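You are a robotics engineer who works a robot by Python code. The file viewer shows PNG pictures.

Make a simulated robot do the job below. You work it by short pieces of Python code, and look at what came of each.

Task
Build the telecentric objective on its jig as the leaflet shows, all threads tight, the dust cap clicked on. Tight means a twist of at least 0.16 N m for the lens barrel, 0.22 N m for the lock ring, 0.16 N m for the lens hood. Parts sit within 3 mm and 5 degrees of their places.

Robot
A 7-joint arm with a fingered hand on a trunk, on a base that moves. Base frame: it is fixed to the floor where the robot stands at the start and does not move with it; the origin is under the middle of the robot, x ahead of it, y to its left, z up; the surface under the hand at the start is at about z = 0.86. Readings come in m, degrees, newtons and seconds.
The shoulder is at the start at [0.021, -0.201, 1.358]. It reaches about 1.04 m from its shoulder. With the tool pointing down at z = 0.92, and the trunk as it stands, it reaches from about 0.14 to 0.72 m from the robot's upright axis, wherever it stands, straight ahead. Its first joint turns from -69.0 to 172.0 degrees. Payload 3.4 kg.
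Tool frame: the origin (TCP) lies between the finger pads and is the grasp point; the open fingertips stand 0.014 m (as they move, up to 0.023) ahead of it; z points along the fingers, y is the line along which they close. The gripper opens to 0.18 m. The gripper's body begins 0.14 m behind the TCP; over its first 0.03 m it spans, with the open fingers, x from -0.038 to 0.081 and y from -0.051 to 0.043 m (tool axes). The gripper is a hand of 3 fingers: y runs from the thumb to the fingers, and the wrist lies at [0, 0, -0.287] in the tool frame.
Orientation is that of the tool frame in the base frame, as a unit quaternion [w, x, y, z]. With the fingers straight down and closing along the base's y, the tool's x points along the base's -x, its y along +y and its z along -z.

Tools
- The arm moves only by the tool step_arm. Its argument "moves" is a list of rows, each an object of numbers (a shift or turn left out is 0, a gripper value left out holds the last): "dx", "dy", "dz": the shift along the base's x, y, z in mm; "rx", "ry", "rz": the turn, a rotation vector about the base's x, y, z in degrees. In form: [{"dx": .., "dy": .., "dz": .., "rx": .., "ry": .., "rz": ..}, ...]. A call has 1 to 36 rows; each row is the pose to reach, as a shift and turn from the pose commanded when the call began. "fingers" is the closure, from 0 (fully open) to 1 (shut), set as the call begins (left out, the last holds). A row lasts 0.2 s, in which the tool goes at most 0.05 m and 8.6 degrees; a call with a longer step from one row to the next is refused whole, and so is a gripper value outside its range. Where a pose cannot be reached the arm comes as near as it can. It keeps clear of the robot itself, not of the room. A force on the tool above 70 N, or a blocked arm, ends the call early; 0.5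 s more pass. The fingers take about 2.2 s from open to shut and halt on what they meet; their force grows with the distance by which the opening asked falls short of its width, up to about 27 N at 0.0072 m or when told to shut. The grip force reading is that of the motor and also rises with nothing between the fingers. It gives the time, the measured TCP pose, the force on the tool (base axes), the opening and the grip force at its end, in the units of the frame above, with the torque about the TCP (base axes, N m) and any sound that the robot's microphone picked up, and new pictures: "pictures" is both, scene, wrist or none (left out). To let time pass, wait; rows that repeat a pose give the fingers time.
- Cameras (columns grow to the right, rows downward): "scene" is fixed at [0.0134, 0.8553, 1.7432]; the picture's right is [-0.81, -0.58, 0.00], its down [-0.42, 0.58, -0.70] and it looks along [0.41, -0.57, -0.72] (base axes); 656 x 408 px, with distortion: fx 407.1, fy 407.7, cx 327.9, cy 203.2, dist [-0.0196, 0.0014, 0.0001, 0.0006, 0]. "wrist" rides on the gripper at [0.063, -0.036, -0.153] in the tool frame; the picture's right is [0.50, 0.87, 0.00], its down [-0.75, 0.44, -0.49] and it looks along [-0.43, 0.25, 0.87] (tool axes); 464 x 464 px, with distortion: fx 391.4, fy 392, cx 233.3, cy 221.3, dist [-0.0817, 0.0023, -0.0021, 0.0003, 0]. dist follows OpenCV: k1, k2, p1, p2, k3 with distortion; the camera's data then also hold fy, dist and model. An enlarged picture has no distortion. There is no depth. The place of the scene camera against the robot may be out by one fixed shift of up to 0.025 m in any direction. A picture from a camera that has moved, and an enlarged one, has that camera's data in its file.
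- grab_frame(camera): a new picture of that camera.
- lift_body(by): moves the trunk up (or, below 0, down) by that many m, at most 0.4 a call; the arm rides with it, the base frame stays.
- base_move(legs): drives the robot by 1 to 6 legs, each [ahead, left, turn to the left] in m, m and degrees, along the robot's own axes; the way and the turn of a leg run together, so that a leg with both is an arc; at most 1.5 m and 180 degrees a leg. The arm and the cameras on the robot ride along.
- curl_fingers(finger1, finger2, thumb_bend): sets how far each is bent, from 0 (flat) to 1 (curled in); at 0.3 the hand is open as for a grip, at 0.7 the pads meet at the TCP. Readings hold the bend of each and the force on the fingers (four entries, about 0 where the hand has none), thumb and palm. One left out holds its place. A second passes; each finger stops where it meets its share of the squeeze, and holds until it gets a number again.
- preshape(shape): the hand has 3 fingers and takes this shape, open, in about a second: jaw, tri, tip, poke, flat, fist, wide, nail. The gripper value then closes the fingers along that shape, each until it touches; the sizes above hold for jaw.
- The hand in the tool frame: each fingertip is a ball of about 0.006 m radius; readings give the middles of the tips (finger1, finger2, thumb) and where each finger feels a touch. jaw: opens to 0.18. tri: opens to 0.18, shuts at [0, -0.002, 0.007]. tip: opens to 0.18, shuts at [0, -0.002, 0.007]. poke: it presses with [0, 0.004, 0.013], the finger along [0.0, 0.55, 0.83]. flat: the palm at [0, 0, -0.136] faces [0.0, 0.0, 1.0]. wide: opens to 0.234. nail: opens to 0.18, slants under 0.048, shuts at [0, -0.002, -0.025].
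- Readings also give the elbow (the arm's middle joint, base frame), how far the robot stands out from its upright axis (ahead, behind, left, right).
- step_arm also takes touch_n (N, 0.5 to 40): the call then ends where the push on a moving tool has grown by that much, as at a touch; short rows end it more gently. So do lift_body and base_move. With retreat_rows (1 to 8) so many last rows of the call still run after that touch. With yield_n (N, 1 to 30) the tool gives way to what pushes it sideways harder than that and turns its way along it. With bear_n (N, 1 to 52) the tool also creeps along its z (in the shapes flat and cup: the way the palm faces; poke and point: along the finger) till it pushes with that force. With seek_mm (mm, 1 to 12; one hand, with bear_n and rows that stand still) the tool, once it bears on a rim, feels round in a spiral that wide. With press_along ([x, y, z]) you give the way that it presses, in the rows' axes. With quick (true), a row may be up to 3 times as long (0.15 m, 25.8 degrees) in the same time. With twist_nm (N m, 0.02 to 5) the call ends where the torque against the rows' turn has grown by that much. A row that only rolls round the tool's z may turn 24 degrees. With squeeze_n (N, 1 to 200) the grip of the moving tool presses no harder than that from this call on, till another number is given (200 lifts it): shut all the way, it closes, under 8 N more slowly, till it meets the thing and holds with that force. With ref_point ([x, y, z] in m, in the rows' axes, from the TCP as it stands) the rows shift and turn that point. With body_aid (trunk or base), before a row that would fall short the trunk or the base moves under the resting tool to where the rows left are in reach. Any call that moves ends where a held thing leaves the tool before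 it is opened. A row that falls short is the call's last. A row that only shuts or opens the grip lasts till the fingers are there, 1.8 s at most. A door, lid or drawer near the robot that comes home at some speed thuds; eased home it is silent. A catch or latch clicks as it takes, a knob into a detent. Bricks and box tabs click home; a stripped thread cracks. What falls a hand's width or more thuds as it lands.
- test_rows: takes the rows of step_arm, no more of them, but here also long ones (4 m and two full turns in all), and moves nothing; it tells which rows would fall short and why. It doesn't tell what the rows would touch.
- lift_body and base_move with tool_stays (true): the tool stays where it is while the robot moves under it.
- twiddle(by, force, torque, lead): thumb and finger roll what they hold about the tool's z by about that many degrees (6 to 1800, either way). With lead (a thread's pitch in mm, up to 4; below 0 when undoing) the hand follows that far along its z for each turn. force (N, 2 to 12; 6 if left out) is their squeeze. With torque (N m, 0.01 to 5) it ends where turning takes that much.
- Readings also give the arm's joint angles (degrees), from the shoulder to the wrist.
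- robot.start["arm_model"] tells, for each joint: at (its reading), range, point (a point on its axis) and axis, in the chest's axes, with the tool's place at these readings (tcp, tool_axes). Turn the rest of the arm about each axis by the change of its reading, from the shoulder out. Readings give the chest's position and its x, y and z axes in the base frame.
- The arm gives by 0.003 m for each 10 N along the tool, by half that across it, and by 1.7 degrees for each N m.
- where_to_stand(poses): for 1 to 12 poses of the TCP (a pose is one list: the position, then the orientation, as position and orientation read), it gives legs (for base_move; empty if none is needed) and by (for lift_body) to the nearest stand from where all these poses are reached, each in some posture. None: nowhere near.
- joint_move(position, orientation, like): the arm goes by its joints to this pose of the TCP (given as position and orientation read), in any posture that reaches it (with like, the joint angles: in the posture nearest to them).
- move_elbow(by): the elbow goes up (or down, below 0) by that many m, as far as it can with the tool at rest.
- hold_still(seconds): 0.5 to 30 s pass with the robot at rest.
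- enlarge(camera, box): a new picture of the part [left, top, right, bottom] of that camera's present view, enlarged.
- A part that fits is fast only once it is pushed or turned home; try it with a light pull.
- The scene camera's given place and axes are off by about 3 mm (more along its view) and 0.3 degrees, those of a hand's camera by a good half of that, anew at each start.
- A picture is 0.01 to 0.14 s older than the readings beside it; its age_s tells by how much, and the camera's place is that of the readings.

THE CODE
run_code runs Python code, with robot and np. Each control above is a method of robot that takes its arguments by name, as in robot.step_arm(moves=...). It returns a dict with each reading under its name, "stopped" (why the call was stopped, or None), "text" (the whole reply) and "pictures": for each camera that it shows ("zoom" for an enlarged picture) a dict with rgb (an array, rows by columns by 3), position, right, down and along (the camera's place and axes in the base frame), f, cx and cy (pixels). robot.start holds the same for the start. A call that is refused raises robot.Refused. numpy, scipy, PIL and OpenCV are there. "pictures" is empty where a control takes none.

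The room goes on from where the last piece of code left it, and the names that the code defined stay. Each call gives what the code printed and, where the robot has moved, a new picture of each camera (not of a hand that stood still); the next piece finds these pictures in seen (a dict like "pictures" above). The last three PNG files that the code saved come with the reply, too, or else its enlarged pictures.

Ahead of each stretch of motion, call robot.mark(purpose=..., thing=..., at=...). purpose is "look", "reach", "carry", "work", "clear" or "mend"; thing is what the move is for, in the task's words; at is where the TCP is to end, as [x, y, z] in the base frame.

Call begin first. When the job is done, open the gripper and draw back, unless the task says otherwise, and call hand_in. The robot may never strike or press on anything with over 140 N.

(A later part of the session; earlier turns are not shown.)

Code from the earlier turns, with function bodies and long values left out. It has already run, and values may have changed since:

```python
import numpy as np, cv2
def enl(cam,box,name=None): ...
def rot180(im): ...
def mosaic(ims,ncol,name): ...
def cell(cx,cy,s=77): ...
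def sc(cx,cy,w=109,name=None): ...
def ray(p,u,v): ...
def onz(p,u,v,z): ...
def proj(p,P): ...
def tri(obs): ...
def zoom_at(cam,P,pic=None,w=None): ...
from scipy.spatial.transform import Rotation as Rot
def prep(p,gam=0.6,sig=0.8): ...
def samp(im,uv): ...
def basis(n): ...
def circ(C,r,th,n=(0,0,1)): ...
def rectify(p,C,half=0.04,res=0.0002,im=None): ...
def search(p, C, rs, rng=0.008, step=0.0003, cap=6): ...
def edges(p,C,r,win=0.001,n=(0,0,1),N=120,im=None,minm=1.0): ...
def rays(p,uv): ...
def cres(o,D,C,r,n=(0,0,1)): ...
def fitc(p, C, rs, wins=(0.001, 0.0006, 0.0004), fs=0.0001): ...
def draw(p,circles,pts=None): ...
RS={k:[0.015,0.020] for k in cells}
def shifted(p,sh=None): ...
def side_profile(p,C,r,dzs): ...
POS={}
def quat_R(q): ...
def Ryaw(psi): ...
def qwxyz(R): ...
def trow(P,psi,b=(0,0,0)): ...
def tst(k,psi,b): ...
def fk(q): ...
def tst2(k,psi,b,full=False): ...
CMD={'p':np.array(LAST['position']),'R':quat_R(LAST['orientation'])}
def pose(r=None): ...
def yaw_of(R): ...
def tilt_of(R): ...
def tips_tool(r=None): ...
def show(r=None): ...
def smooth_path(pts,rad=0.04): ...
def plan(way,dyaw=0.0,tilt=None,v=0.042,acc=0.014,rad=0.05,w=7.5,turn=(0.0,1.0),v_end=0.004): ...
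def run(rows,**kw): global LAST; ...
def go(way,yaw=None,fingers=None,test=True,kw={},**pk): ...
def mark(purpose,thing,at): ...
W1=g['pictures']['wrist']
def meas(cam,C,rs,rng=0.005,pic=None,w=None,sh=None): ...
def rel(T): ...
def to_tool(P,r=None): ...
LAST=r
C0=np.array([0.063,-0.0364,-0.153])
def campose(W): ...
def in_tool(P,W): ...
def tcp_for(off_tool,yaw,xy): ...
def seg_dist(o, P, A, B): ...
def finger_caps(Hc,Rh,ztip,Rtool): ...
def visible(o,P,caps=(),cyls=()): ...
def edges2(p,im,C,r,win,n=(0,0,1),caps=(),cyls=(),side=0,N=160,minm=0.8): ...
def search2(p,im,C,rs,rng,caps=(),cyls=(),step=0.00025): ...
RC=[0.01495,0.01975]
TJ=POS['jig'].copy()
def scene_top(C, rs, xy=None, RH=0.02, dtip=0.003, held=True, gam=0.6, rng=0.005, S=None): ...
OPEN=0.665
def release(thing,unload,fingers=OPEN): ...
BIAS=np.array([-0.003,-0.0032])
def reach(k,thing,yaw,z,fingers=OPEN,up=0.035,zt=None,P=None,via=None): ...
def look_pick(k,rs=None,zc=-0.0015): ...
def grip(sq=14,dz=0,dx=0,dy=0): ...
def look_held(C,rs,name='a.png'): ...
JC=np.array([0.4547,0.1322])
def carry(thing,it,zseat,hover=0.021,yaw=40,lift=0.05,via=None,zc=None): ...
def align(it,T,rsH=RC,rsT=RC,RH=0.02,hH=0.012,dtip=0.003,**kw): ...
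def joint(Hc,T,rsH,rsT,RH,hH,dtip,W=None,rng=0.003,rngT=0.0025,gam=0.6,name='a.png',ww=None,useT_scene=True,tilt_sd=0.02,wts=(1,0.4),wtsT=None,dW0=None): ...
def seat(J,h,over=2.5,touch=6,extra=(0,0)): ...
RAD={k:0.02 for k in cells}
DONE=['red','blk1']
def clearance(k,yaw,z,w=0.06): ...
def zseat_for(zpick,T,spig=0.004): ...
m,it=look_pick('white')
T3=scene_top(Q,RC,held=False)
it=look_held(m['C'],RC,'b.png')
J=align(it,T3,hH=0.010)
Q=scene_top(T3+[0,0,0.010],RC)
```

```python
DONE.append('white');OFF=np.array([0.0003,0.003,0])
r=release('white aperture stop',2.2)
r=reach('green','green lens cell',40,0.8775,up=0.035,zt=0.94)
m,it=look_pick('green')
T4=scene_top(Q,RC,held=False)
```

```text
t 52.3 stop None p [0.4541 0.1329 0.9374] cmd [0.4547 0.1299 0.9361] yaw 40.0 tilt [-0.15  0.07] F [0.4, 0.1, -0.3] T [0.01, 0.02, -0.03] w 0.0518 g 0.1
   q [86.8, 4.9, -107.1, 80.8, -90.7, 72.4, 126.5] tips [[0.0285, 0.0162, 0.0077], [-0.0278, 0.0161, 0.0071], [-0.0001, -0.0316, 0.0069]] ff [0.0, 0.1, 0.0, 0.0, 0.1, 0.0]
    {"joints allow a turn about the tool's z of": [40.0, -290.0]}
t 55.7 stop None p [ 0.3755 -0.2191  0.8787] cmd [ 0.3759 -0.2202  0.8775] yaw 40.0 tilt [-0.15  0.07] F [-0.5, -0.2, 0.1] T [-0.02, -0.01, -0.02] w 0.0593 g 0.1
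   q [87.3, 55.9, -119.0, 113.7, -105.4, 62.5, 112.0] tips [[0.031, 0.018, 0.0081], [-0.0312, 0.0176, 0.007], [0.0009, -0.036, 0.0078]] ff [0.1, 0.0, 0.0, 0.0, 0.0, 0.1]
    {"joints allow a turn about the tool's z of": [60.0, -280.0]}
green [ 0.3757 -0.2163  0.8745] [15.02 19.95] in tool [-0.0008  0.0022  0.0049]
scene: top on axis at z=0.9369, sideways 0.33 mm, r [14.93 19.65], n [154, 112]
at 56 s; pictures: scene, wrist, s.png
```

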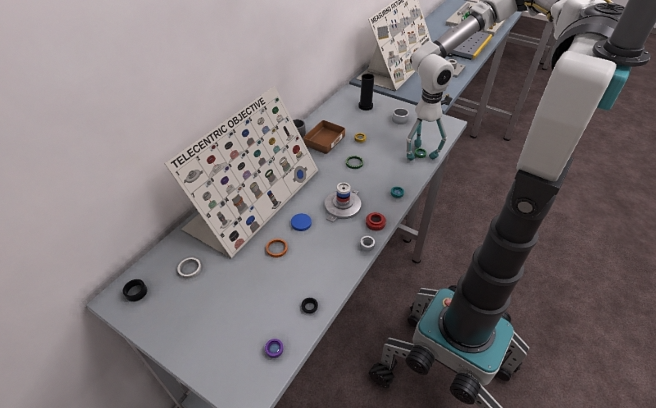

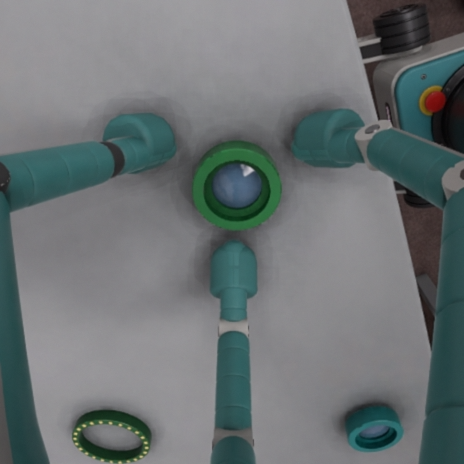

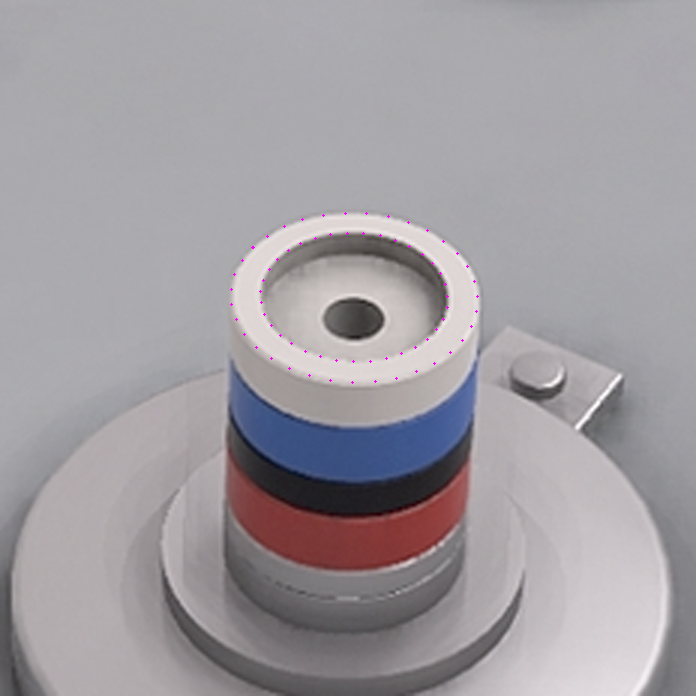

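```python
DW0=np.array([0.0022,0.0018,0.0008])
r=grip(12)
it=look_held(m['C'],RC,'b.png')
r=carry('green lens cell',it,zseat_for(CMD['p'][2],T4),hover=0.022)
J=align(it,T4)
```

```text
t 57.2 stop None p [ 0.3756 -0.2192  0.8789] cmd [ 0.3759 -0.2202  0.8775] yaw 40.0 tilt [-0.15  0.07] F [0.3, -0.1, 0.8] T [-0.02, 0.02, 0.0] w 0.037 g 12.1
   q [87.3, 55.9, -119.0, 113.7, -105.5, 62.5, 112.0] tips [[0.0196, 0.0123, 0.0071], [-0.0208, 0.0123, 0.0072], [0.0004, -0.0233, 0.0063]] ff [10.1, 10.1, 0.0, 0.1, 10.0, 0.0]
    {'mean force': [0.17, -0.1, 0.17], 'touch': [[0.0172, 0.009, 0.0064], [-0.0168, 0.0096, 0.0078], [-0.0003, -0.0198, 0.0072]], "joints allow a turn about the tool's z of": [60.0, -280.0]}
held [ 0.3768 -0.2177  0.8745] [15.02 19.85] in tool [-0.0008  0.0006  0.005 ]
t 60.9 stop None p [0.454  0.1339 0.9729] cmd [0.4545 0.1312 0.9714] yaw 40.0 tilt [-0.15  0.07] F [0.2, 0.0, -0.9] T [-0.03, -0.01, 0.03] w 0.0376 g 11.6
   q [90.5, 5.2, -106.3, 82.6, -87.6, 73.9, 126.9] tips [[0.0187, 0.0115, 0.007], [-0.0211, 0.011, 0.0069], [0.0004, -0.0233, 0.0063]] ff [10.5, 10.8, 0.1, 0.1, 10.3, 0.0]
    {'touch': [[0.0153, 0.0102, 0.0068], [-0.0185, 0.0094, 0.0077], [0.0008, -0.0196, 0.0067]], "joints allow a turn about the tool's z of": [50.0, -290.0]}
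held [0.4577 0.1368 0.9703] held-target mm [ 0.13  1.31 33.43] dW [2.2 3.4 0.5] tilt deg [0.23 0.58] r [14.92 19.74 14.91 19.33] res 0.021 n [160, 94, 41, 55, 141, 67]
   target in scene now [-0.14  0.09  0.  ] [14.86 19.12]
   in tool [-0.0009  0.0004  0.0045] held - cmd [2.8 4.6 3.5]
at 61 s; pictures: scene, wrist, b.png, a.png
```

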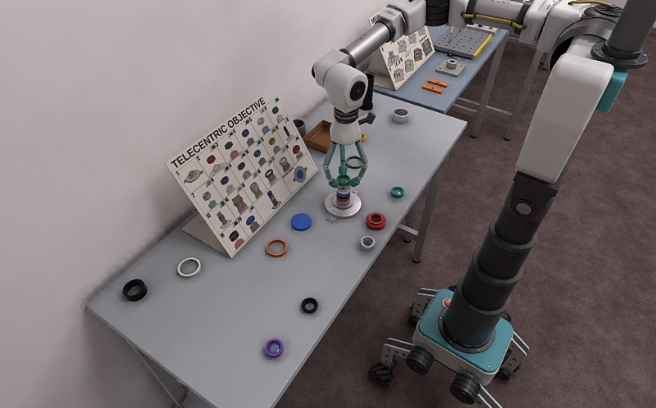

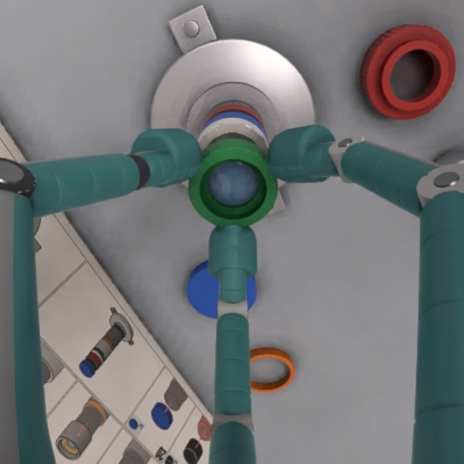

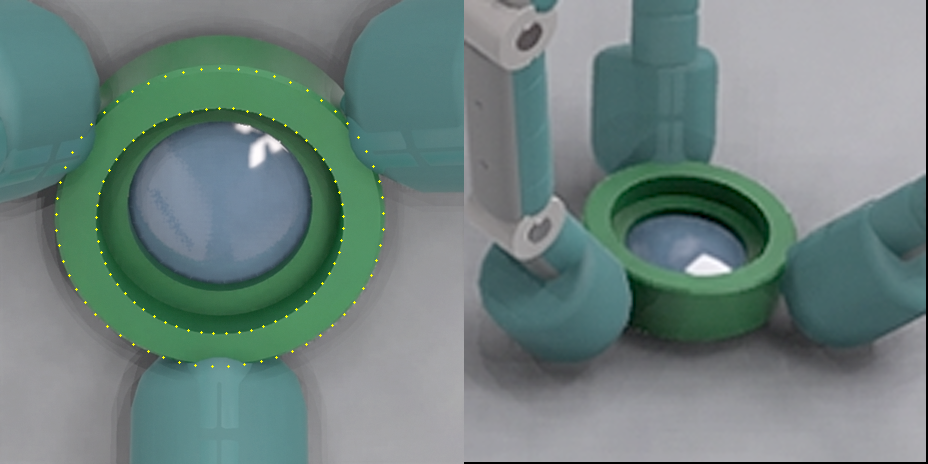

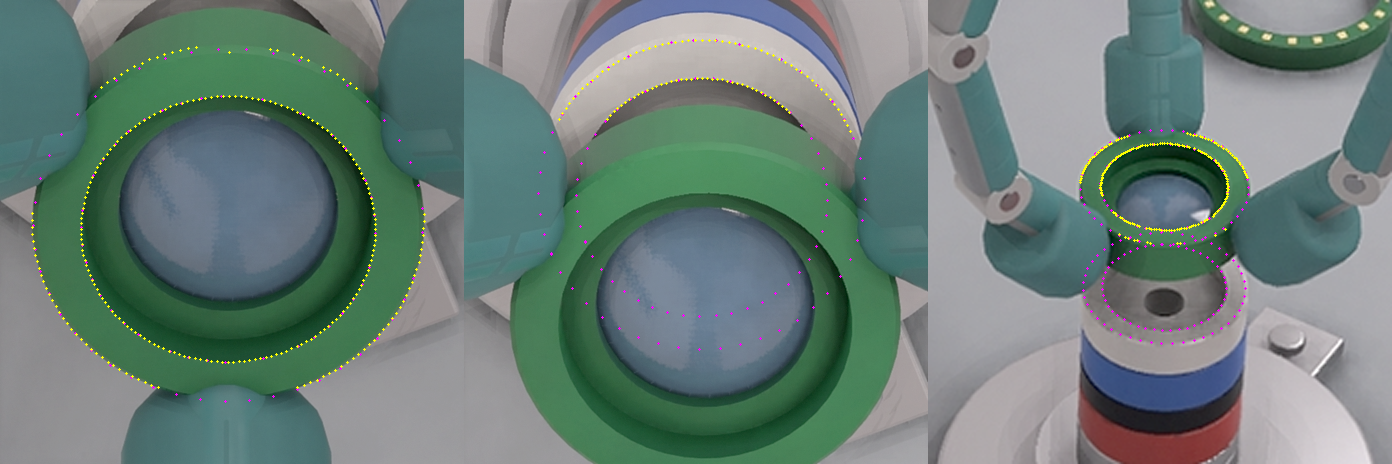

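```python
r=seat(J,12,extra=(-0.1,0.42))
Q=scene_top(T4+[0,0,0.012],RC);print('rise',(Q[2]-T4[2])*1000,'excess',(Q[2]-0.894-0.054)*1000)
```

```text
t 62.8 stop None p [0.455  0.1334 0.9515] cmd [0.4543 0.1303 0.9475] yaw 40.0 tilt [-0.15  0.07] F [0.2, -0.9, 2.6] T [0.01, -0.02, -0.04] w 0.0379 g 11.3
   q [88.7, 4.8, -107.4, 81.6, -89.0, 72.5, 126.8] tips [[0.0208, 0.0104, 0.0067], [-0.0198, 0.0111, 0.0061], [0.0004, -0.0233, 0.0063]] ff [11.2, 11.1, 0.1, 0.0, 11.4, 0.0]
    {'touch': [[0.0161, 0.0087, 0.0076], [-0.0164, 0.0097, 0.0071], [-0.0006, -0.0201, 0.0078]], "joints allow a turn about the tool's z of": [40.0, -290.0]}
scene: top on axis at z=0.9486, sideways 0.57 mm, r [14.92 19.57], n [141, 64]
rise 11.689338751115663 excess 0.5714539892315782
at 63 s; pictures: scene, wrist, s.png
```

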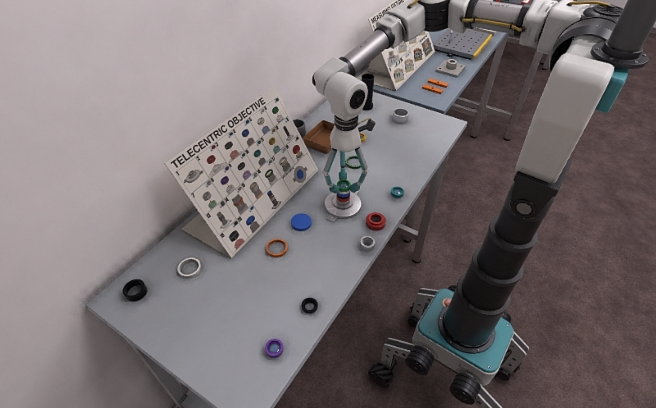

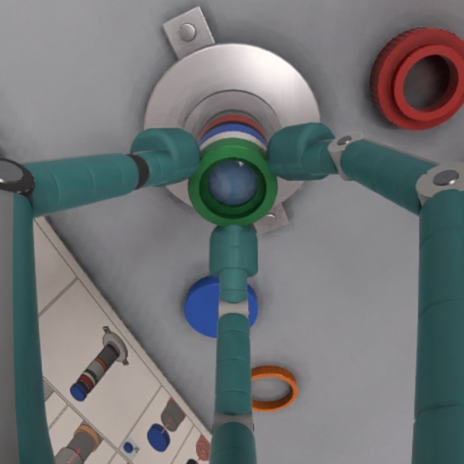

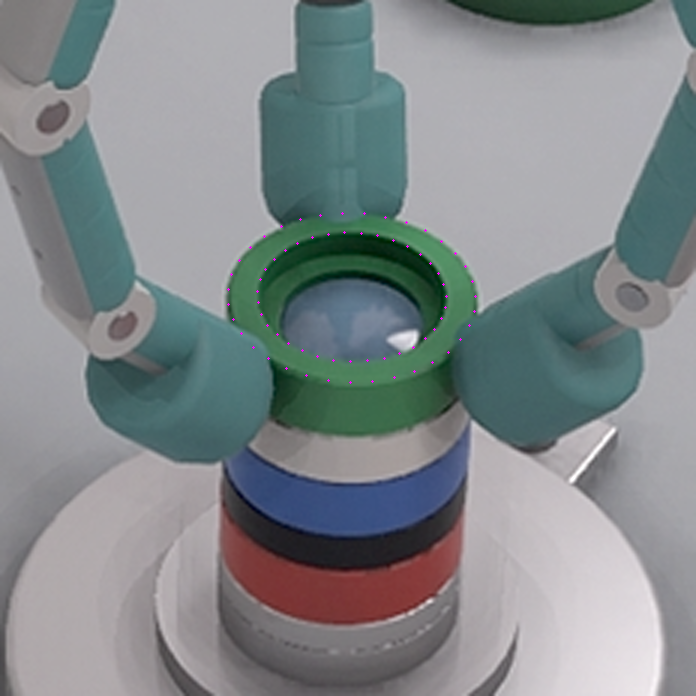

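```python
DONE.append('green');STACK=dict(top=0.949,r=0.021)
def hand_caps(p,R,w):
    caps=finger_caps(p,w/2+0.002,p[2]-0.007,R)
    caps+=[(p+R.apply([0,0,-0.185]),p+R.apply([0,0,-0.25]),0.052),(p+R.apply([0.063,-0.036,-0.17]),p+R.apply([0.075,-0.043,-0.19]),0.028)]
    return caps
TRAY=np.array([[0.66,-0.20],[0.66,-0.06],[0.76,-0.05],[0.77,-0.19]])
def path_clear(rows,w,skip=(),held=None,near=0.004):
    best={}
    pts=[dict()]+rows
    for a,b in zip(pts[:-1],pts[1:]):
      for t in (0.33,0.66,1):
        g=lambda k:a.get(k,0)*(1-t)+b.get(k,0)*t
        p=CMD['p']+np.array([g('dx'),g('dy'),g('dz')])/1000-np.r_[BIAS,-0.001];R=Rot.from_rotvec([g('rx'),g('ry'),g('rz')],degrees=True)*CMD['R']
        obs=[(j,POS[j][:2],RAD[j],POS[j][2]) for j in RAD if j not in skip and j not in DONE]+[('jig',TJ[:2],0.056,0.873)]
        onaxis=np.linalg.norm(p[:2]-TJ[:2])<0.009
        if not onaxis: obs.append(('stack',TJ[:2],STACK['r'],STACK['top']))
        caps=hand_caps(p,R,w)
        Qs=np.concatenate([A+np.outer(np.linspace(0,1,5),B-A) for A,B,rr in caps]);rr=np.repeat([c[2] for c in caps],5)
        for j,c,r_,top in obs:
            d=(np.hypot(np.clip(np.linalg.norm(Qs[:,:2]-c,axis=1)-r_,0,None),np.clip(Qs[:,2]-top,0,None))-rr).min()
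            if held: d=min(d,np.hypot(max(np.linalg.norm(p[:2]-c)-r_-held[0],0),max(p[2]-held[1]-top,0))) if not (j=='jig' and onaxis) else d
            best[j]=min(best.get(j,9),d)
        # leaflet: plane from (0.60,0.86) to (0.768,1.122), y 0.05..0.48
        nrm=np.array([-0.262,0.168]);nrm/=np.linalg.norm(nrm)
        s=np.clip((Qs[:,[0,2]]-[0.597,0.86])@nrm,0,None);dy=np.clip(np.maximum(0.05-Qs[:,1],Qs[:,1]-0.485),0,None);dz=np.clip(Qs[:,2]-1.125,0,None)
        best['leaflet']=min(best.get('leaflet',9),(np.sqrt(s*s+dy*dy+dz*dz)-rr).min())
    return sorted([(round(float(v)*1000),k) for k,v in best.items()])[:3]
def go(way,yaw=None,fingers=None,test=True,kw={},opening=None,skip=(),held=None,dry=False,dyaw=None,**pk):
    dy=dyaw if dyaw is not None else 0 if yaw is None else (yaw-yaw_of(CMD['R'])+180)%360-180
    rows=plan(way,dy,**pk)
    if opening:
        c=path_clear(rows,opening,skip,held);print('clear mm',c,'rows',len(rows))
        if c[0][0]<4 and not dry: raise RuntimeError('path too close')
    if test:
        t=robot.test_rows(moves=rows)
        if t.get('would fall short'):
            if dry: print(t['text'])
            else: raise RuntimeError(t['text'])
    if dry: return rows
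    return run(rows,fingers=fingers,**kw)
def reach(k,thing,yaw,z,fingers=OPEN,up=0.035,zt=None,P=None,via=None,dry=False,turn=(0.1,0.85),dyaw=None,rad=0.035):
    P=POS[k] if P is None else P
    xy=tcp_for(OFF,yaw,P[:2]+BIAS);p=CMD['p']
    if not dry: mark('reach',thing,[xy[0],xy[1],z])
    z1=p[2]+up;z2=zt or z+0.055
    way=[[p[0],p[1],z1]]+(via or [])+[[xy[0],xy[1],z2],[xy[0],xy[1],z]]
    return go(way,yaw=yaw,dyaw=dyaw,fingers=fingers,turn=turn,rad=rad,opening=0.18*(1-fingers),skip=(k,),dry=dry)
def carry(k,thing,it,zseat,hover=0.022,yaw=40,lift=0.05,via=None,zc=None,z1=None,dry=False,below=0.02,turn=(0.1,0.9),dyaw=None,tilt=None):
    xy=tcp_for(it,yaw,JC);p=CMD['p']
    if not dry: mark('carry',thing,[xy[0],xy[1],zseat])
    zh=zseat+hover;z2=zc or zh+0.025
    z1=z1 or max(p[2]+lift,min(z2,p[2]+lift+0.5*(z2-p[2])))
    return go([[p[0],p[1],z1]]+(via or [])+[[xy[0],xy[1],z2],[xy[0],xy[1],zh]],yaw=yaw,dyaw=dyaw,turn=turn,rad=0.035,opening=2*RAD[k]-0.004,skip=(k,),held=(RAD[k],below),dry=dry,tilt=tilt)
JC=np.array([0.4550,0.1316])
r=release('green lens cell',1.8)
r=reach('silver','silver spacer',70,0.8815,up=0.04,zt=0.975)
m,it=look_pick('silver')
T5=scene_top(Q,RC,held=False)
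```

```text
t 63.8 stop None p [0.4531 0.1324 0.9511] cmd [0.4543 0.1303 0.9493] yaw 40.0 tilt [-0.15  0.07] F [0.9, -0.6, 0.6] T [0.03, -0.01, 0.01] w 0.0558 g 0.0
   q [88.7, 4.9, -107.3, 81.7, -89.0, 72.5, 126.8] tips [[0.0287, 0.0152, 0.0072], [-0.0291, 0.0166, 0.0074], [0.0004, -0.0342, 0.0077]] ff [0.1, 0.0, 0.1, 0.0, 0.0, 0.1]
    {"joints allow a turn about the tool's z of": [40.0, -290.0]}
clear mm [(17, 'stack'), (31, 'lock'), (44, 'jig')] rows 11
t 67.1 stop None p [0.3157 0.2247 0.884 ] cmd [0.3159 0.2222 0.8815] yaw 70.2 tilt [-0.13  0.19] F [0.3, -0.6, 0.8] T [-0.03, 0.03, -0.01] w 0.0601 g 0.1
   q [82.5, -11.0, -112.4, 83.5, -95.4, 68.4, 116.8] tips [[0.0313, 0.0177, 0.0075], [-0.0326, 0.0168, 0.0068], [0.0005, -0.0354, 0.0074]] ff [0.0, 0.0, 0.0, 0.0, 0.1, 0.0]
    {"joints allow a turn about the tool's z of": [90.0, -280.0]}
silver [0.314  0.226  0.8805] [15.17 20.32] in tool [0.0003 0.0031 0.0043]
scene: top on axis at z=0.9484, sideways 0.91 mm, r [14.91 19.61], n [149, 96]
at 67 s; pictures: scene, wrist, s.png
```

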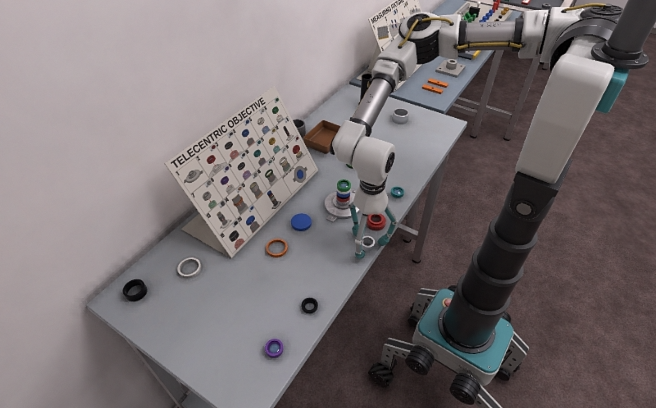

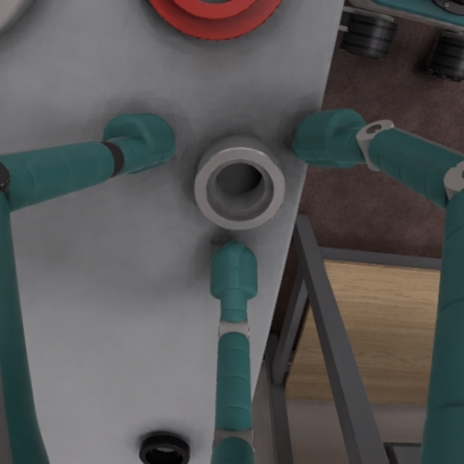

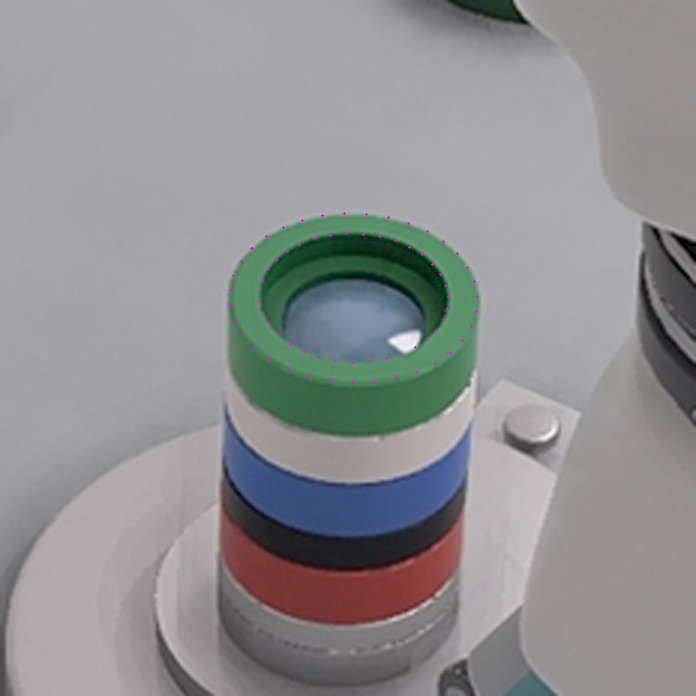

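```python
Wsil=seen['wrist']
for nm,(u,v) in dict(corner=(300,217),rail_end=(372,463),rail2=(430,262),rail2b=(322,250),wood_far=(290,397),wood_far2=(420,404),leg=(280,380)).items():
    print(nm,[onz(Wsil,u,v,z).round(2).tolist() for z in (0,0.15,0.3,0.5)])
a=enl('wrist',[240,190,464,414])['rgb']
mosaic([(255*(a/255)**0.6).astype(np.uint8),(255*(W1['rgb']/255)**0.6).astype(np.uint8)],2,'a.png')
print([onz(W1,u,v,z).round(2).tolist() for u,v in((398,388),) for z in (0,0.15,0.3,0.5)])
```

```text
corner [[0.03, 0.69, 0.0], [0.07, 0.61, 0.15], [0.11, 0.53, 0.3], [0.17, 0.43, 0.5]]
rail_end [[-0.72, 2.01, 0.0], [-0.57, 1.74, 0.15], [-0.42, 1.47, 0.3], [-0.21, 1.11, 0.5]]
rail2 [[-0.45, 0.78, 0.0], [-0.34, 0.69, 0.15], [-0.22, 0.6, 0.3], [-0.07, 0.48, 0.5]]
rail2b [[-0.08, 0.79, 0.0], [-0.02, 0.7, 0.15], [0.04, 0.61, 0.3], [0.12, 0.48, 0.5]]
wood_far [[-0.16, 1.53, 0.0], [-0.09, 1.33, 0.15], [-0.02, 1.13, 0.3], [0.08, 0.87, 0.5]]
wood_far2 [[-0.75, 1.51, 0.0], [-0.6, 1.31, 0.15], [-0.44, 1.12, 0.3], [-0.23, 0.85, 0.5]]
leg [[-0.09, 1.43, 0.0], [-0.03, 1.25, 0.15], [0.03, 1.06, 0.3], [0.11, 0.82, 0.5]]
[[-0.26, 0.97, 0.0], [-0.16, 0.77, 0.15], [-0.06, 0.58, 0.3], [0.07, 0.31, 0.5]]
at 67 s; pictures: a.png
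```

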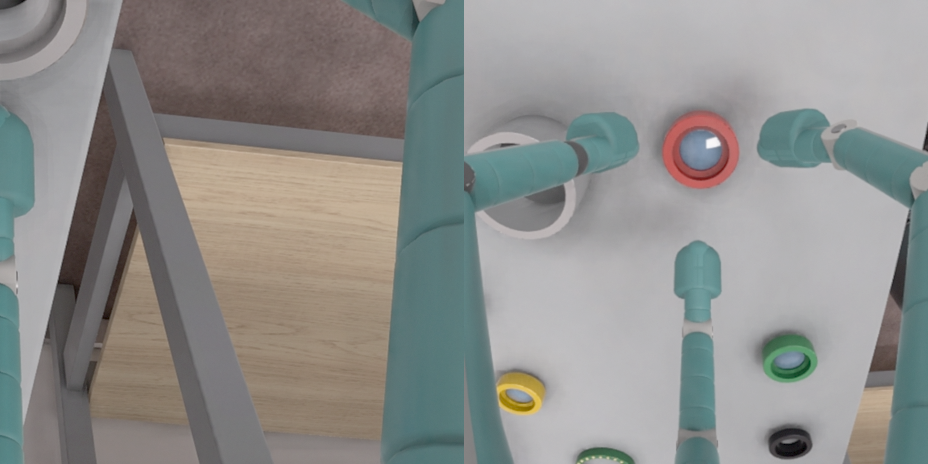

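```python
r=grip(12)
it=look_held(m['C'],RC,'b.png')
r=carry('silver','silver spacer',it,zseat_for(CMD['p'][2],T5),z1=0.99,below=0.022)
J=align(it,T5,hH=0.018)
```

```text
t 68.7 stop None p [0.3157 0.2246 0.8838] cmd [0.3159 0.2222 0.8815] yaw 70.2 tilt [-0.23  0.12] F [-1.1, 0.4, -0.4] T [0.0, 0.0, -0.02] w 0.0353 g 10.2
   q [82.5, -11.0, -112.4, 83.5, -95.4, 68.4, 116.8] tips [[0.0184, 0.0112, 0.0063], [-0.0231, 0.0131, 0.007], [0.0004, -0.0217, 0.0066]] ff [9.1, 8.8, 0.0, 0.0, 9.4, 0.0]
    {'mean force': [0.08, -0.06, 0.04], 'touch': [[0.0156, 0.0089, 0.0071], [-0.0184, 0.0113, 0.0069], [-0.0001, -0.0177, 0.0062]], "joints allow a turn about the tool's z of": [90.0, -280.0]}
held [0.3161 0.2285 0.8805] [15.15 19.62] in tool [-0.0029  0.0021  0.004 ]
clear mm [(32, 'lock'), (36, 'stack'), (56, 'jig')] rows 11
t 71.3 stop None p [0.4543 0.1302 0.9882] cmd [0.4541 0.1282 0.9869] yaw 40.2 tilt [0.07 0.15] F [0.9, 0.2, -0.1] T [0.03, 0.0, -0.04] w 0.0356 g 10.4
   q [91.3, 6.2, -104.8, 83.8, -87.5, 75.5, 127.0] tips [[0.0184, 0.0112, 0.0063], [-0.0206, 0.0116, 0.0073], [0.0004, -0.0217, 0.0066]] ff [9.2, 9.9, 0.0, 0.0, 9.7, 0.0]
    {'touch': [[0.0159, 0.0083, 0.0072], [-0.0182, 0.0095, 0.0066], [0.0002, -0.0191, 0.0072]], "joints allow a turn about the tool's z of": [60.0, -290.0]}
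held [0.4598 0.1369 0.9884] held-target mm [ 2.67  1.74 39.99] dW [3.6 4.4 4.5] tilt deg [-0.74  0.09] r [15.34 20.24 12.23 17.92] res 0.053 n [160, 90, 25, 57, 77, 47]
   target in scene now [-0.11  0.07  0.  ] [14.88 20.38]
   in tool [-0.0032  0.0021  0.0054] held - cmd [4.6 5.  6.9]
at 71 s; pictures: scene, wrist, b.png, a.png
```

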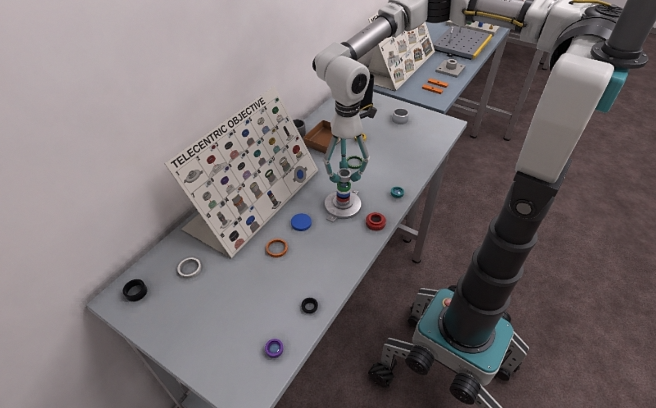

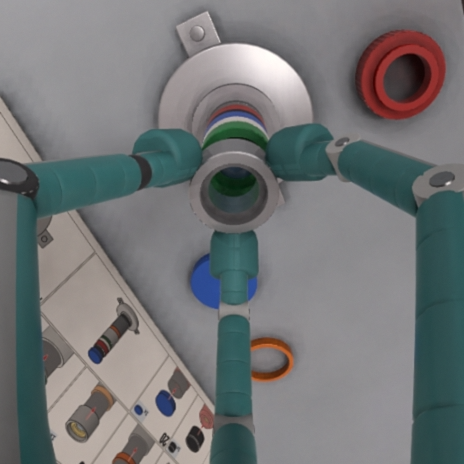

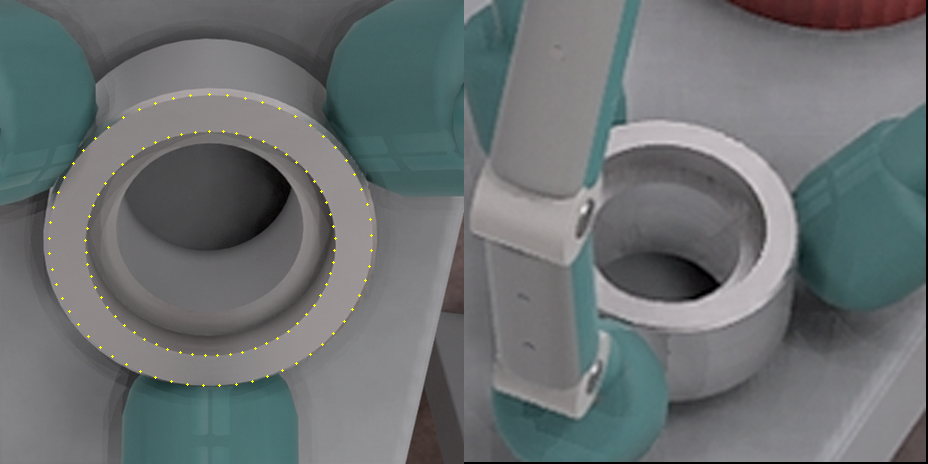

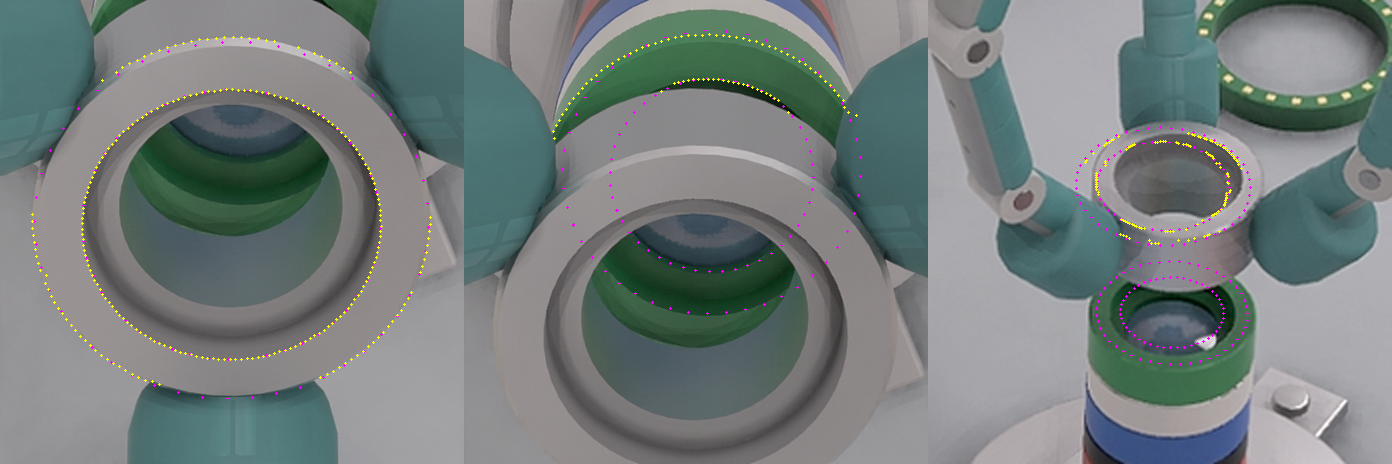

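```python
def depth_fix(it,rin_meas,rin=0.01493):
    return C0+(np.array(it)-C0)*rin/rin_meas
it=depth_fix(it,0.01515);print(it)
J=align(it,T5,hH=0.018,dtip=0.006,rng=0.004)
```

```text
[-0.00195059  0.00150436  0.00176665]
held [0.458  0.1336 0.9898] held-target mm [ 0.85 -1.56 41.33] dW [2.5 3.  1.6] tilt deg [-0.69  0.19] r [14.94 19.82 14.74 19.88] res 0.027 n [160, 102, 11, 55, 150, 67]
   target in scene now [-0.1   0.14  0.  ] [14.88 19.76]
   in tool [-0.0014  0.0011  0.0012] held - cmd [3.5 3.7 4. ]
at 71 s; pictures: a.png
```

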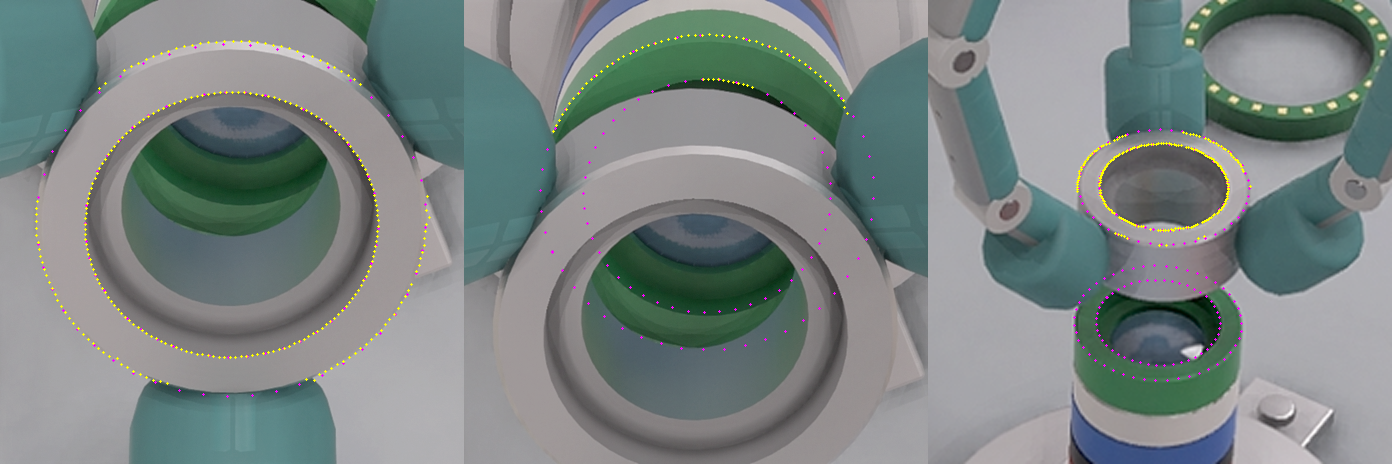

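```python
r=seat(J,18,extra=(0.27,0.38))
Q=scene_top(T5+[0,0,0.018],RC,dtip=0.006);print('rise',(Q[2]-T5[2])*1000,'excess',(Q[2]-0.894-0.072)*1000)
```

```text
t 73.6 stop None p [0.4541 0.1319 0.9657] cmd [0.4535 0.1301 0.9611] yaw 40.2 tilt [0.07 0.15] F [-0.9, 0.3, 5.5] T [0.04, 0.0, 0.0] w 0.0368 g 12.1
   q [90.5, 5.3, -107.0, 82.8, -87.7, 73.2, 126.9] tips [[0.0184, 0.0112, 0.0063], [-0.0213, 0.0122, 0.0067], [0.0003, -0.0231, 0.0058]] ff [12.2, 11.6, 0.0, 0.1, 11.7, 0.0]
    {'touch': [[0.0152, 0.0092, 0.0066], [-0.0178, 0.0102, 0.0067], [0.0, -0.0193, 0.0062]], "joints allow a turn about the tool's z of": [50.0, -290.0]}
scene: top on axis at z=0.9670, sideways 0.60 mm, r [14.9  19.47], n [152, 63]
rise 18.584180611203593 excess 1.0250790531069613
at 74 s; pictures: scene, wrist, s.png
```

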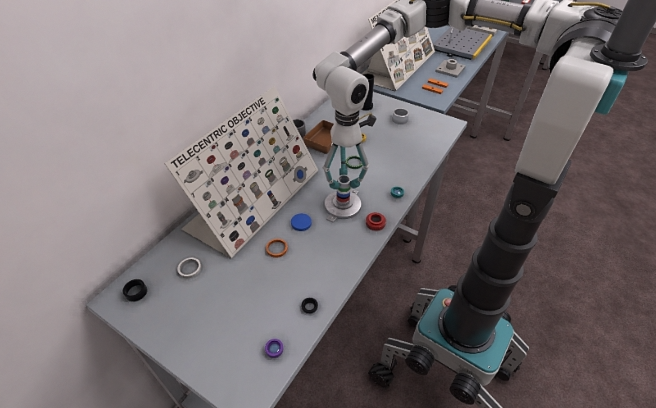

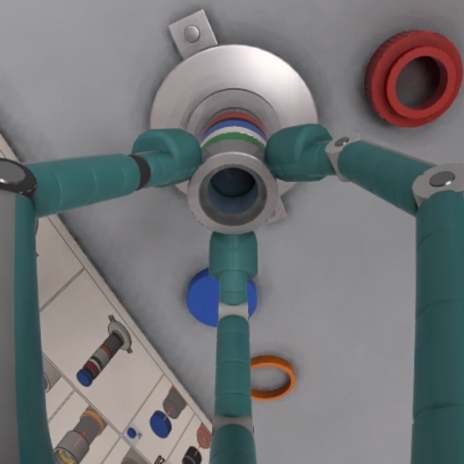

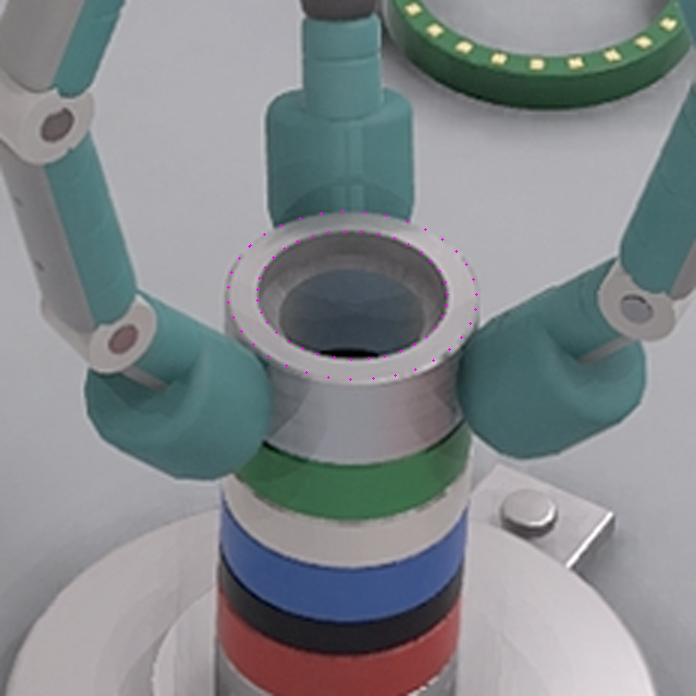

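```python
DONE.append('silver');STACK['top']=0.967
r=release('silver spacer',2.8)
p=CMD['p'];r=go([[p[0],p[1],p[2]+0.05]],test=False)
T6=scene_top(Q,RC,held=False)
def drive(legs,**kw):
    global LAST
    b0=np.array(LAST['robot x, y, heading']);r=robot.base_move(legs=legs,**kw);LAST=r;b1=np.array(r['robot x, y, heading'])
    if not kw.get('tool_stays'):
        Rz=Rot.from_euler('z',b1[2]-b0[2],degrees=True)
        CMD['p']=Rz.apply(CMD['p']-[b0[0],b0[1],0])+[b1[0],b1[1],0];CMD['R']=Rz*CMD['R']
    print('base',b0,'->',b1,r['stands out']);show(r);return r
mark('reach','purple lens cell',[POS['purple'][0],POS['purple'][1],0.878])
r=drive([[0.015,0.30,5.0]])
```

```text
t 74.6 stop None p [0.454  0.1317 0.9658] cmd [0.4535 0.1301 0.9639] yaw 40.2 tilt [0.11 0.04] F [-0.8, -0.5, -0.1] T [0.02, -0.02, 0.02] w 0.059 g 0.0
   q [90.6, 5.4, -107.0, 83.0, -87.8, 73.2, 127.0] tips [[0.03, 0.0171, 0.007], [-0.031, 0.0166, 0.0083], [0.0004, -0.0351, 0.0071]] ff [0.0, 0.0, 0.0, 0.1, 0.1, 0.0]
    {"joints allow a turn about the tool's z of": [50.0, -290.0]}
t 75.9 stop None p [0.4546 0.1304 1.0151] cmd [0.4535 0.1301 1.0139] yaw 40.2 tilt [0.22 0.08] F [0.2, 0.7, 0.8] T [-0.02, -0.01, 0.0] w 0.0589 g 0.1
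   q [94.4, 6.4, -104.2, 84.9, -84.8, 76.7, 127.2] tips [[0.0312, 0.018, 0.008], [-0.0314, 0.0184, 0.0082], [-0.0002, -0.0366, 0.0082]] ff [0.0, 0.0, 0.1, 0.1, 0.0, 0.1]
    {"joints allow a turn about the tool's z of": [40.0, -290.0]}
scene: top on axis at z=0.9666, sideways 0.29 mm, r [14.88 19.39], n [150, 82]
base [0.0021 0.0005 0.2   ] -> [2.700e-03 2.977e-01 4.900e+00] [0.563, 0.263, 0.257, 0.285]
t 78.5 stop None p [0.4439 0.468  1.0143] cmd [0.442  0.4638 1.0139] yaw 45.0 tilt [0.11 0.04] F [-0.5, 0.2, 0.2] T [-0.03, -0.01, 0.0] w 0.0589 g 0.1
   q [94.4, 6.3, -104.1, 84.8, -84.7, 76.8, 127.1] tips [[0.0312, 0.018, 0.008], [-0.0314, 0.0184, 0.0082], [-0.0002, -0.0366, 0.0082]] ff [0.0, 0.0, 0.0, 0.0, 0.0, 0.0]
at 79 s; pictures: scene, wrist, s.png
```

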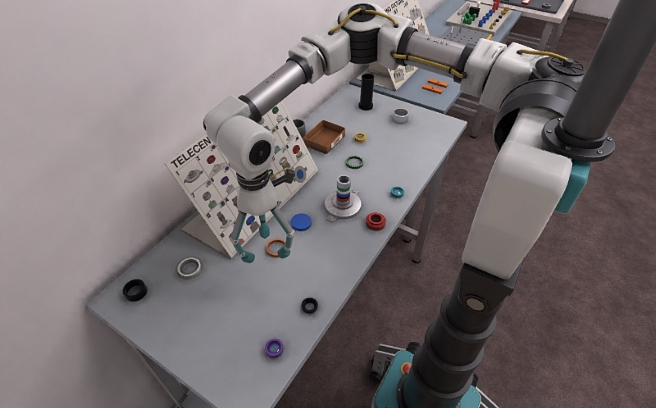

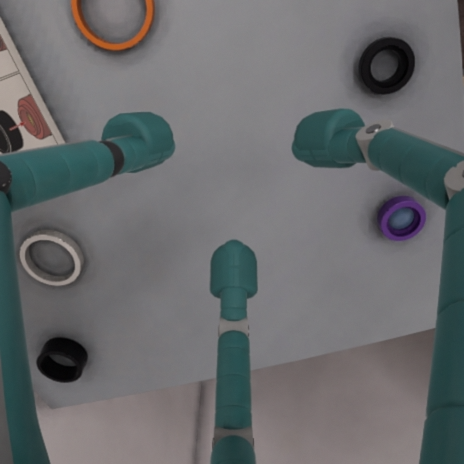

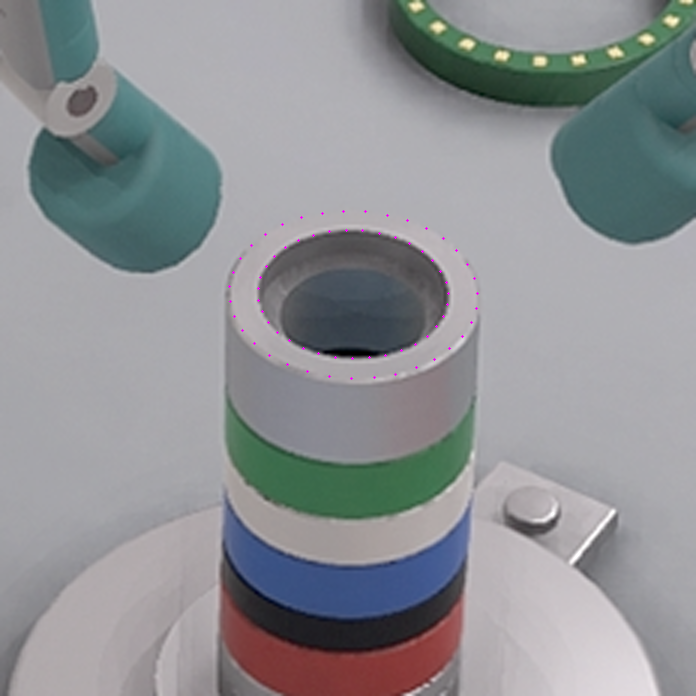

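```python
W=seen['wrist'];pc,Rc=campose(W);print(pc,CMD['p'])
WM={}
for k in ['purple','blk2','diff','hood']:
    m=meas('wrist',POS[k]+[0,0,-0.0012],RS[k],pic=W,rng=0.005);WM[k]=m
    print(k,m['C'].round(4),(m['rs']*1000).round(2),((m['C']-POS[k])*1000).round(1))
mosaic([draw(m['z'],[(m['C'],r) for r in m['rs']]) for m in WM.values()],2,'a.png');
rows=reach('purple','purple lens cell',50,0.8775,up=0.0,zt=0.93,dry=True)
```

```text
[0.44445533 0.46636754 1.01747591] [0.44197811 0.46384578 1.01390593]
purple [0.3243 0.5975 0.8748] [15.11 19.63] [-4.9 -0.4 -1.2]
blk2 [0.3265 0.464  0.8708] [15.03 20.06] [-4.4 -1.8 -1.2]
diff [0.6531 0.5593 0.8678] [24.67 29.54] [-2.1 -0.6 -1.2]
hood [0.7078 0.6878 0.8798] [21.16 26.23] [-1.   0.5 -1.2]
clear mm [(72, 'blk2'), (133, 'orange'), (169, 'leaflet')] rows 10
at 79 s; pictures: scene, wrist, a.png
```

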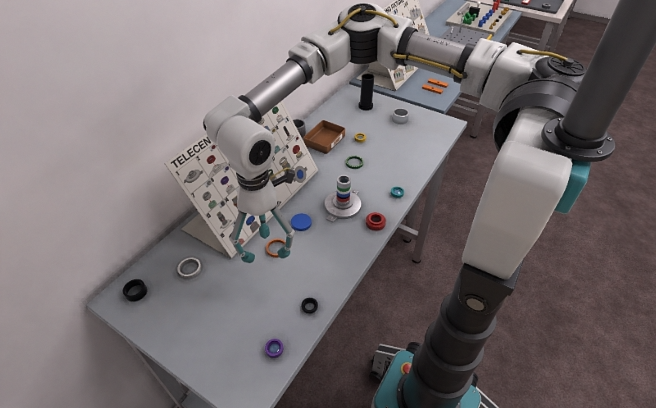

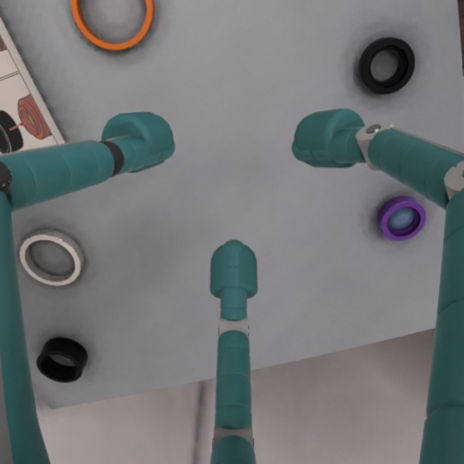

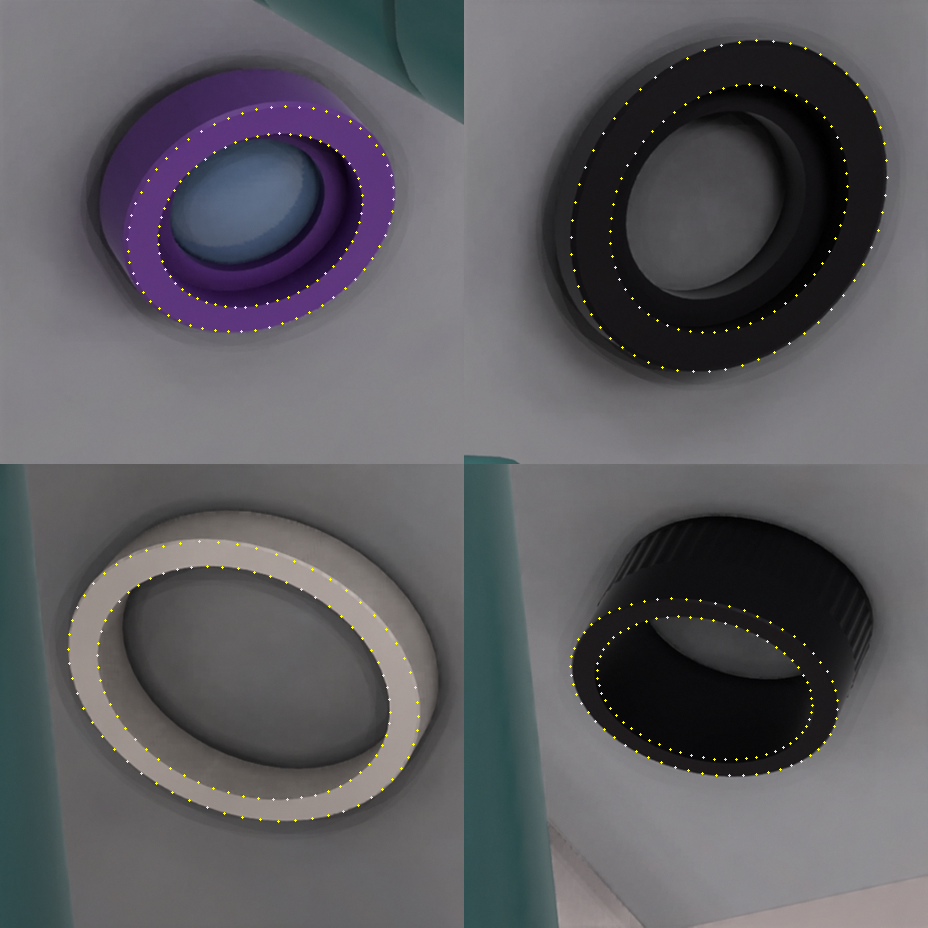

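```python
CMD['p']=CMD['p']+[0.0015,0.001,0]
POS['purple'][:2]=[0.3263,0.599];POS['blk2'][:2]=[0.3285,0.4657]
P=POS['purple'];xy=tcp_for(OFF,50,P[:2]+BIAS);mark('reach','purple lens cell',[xy[0],xy[1],0.8775])
r=go([[xy[0],xy[1],0.93],[xy[0],xy[1],0.8775]],yaw=50,rad=0.035,opening=0.06,skip=('purple',))
m,it=look_pick('purple');print(campose(m['z'])[0]-CMD['p'])
```

```text
clear mm [(73, 'blk2'), (133, 'orange'), (168, 'leaflet')] rows 10
t 80.9 stop None p [0.3246 0.599  0.8795] cmd [0.3258 0.5941 0.8775] yaw 50.3 tilt [ 0.3  -0.11] F [-0.6, -0.5, 0.3] T [0.0, 0.02, -0.02] w 0.0589 g 0.1
   q [81.1, -16.9, -111.3, 70.7, -92.8, 69.7, 134.2] tips [[0.0312, 0.018, 0.008], [-0.0314, 0.0184, 0.0082], [-0.0002, -0.0366, 0.0082]] ff [0.0, 0.0, 0.0, 0.0, 0.1, 0.0]
    {"joints allow a turn about the tool's z of": [40.0, -300.0]}
purple [0.3256 0.596  0.8745] [15.02 19.97] in tool [ 0.0021 -0.0002  0.0053]
[0.00091849 0.00361756 0.00235129]
at 81 s; pictures: scene, wrist, 353_zoom.png
```

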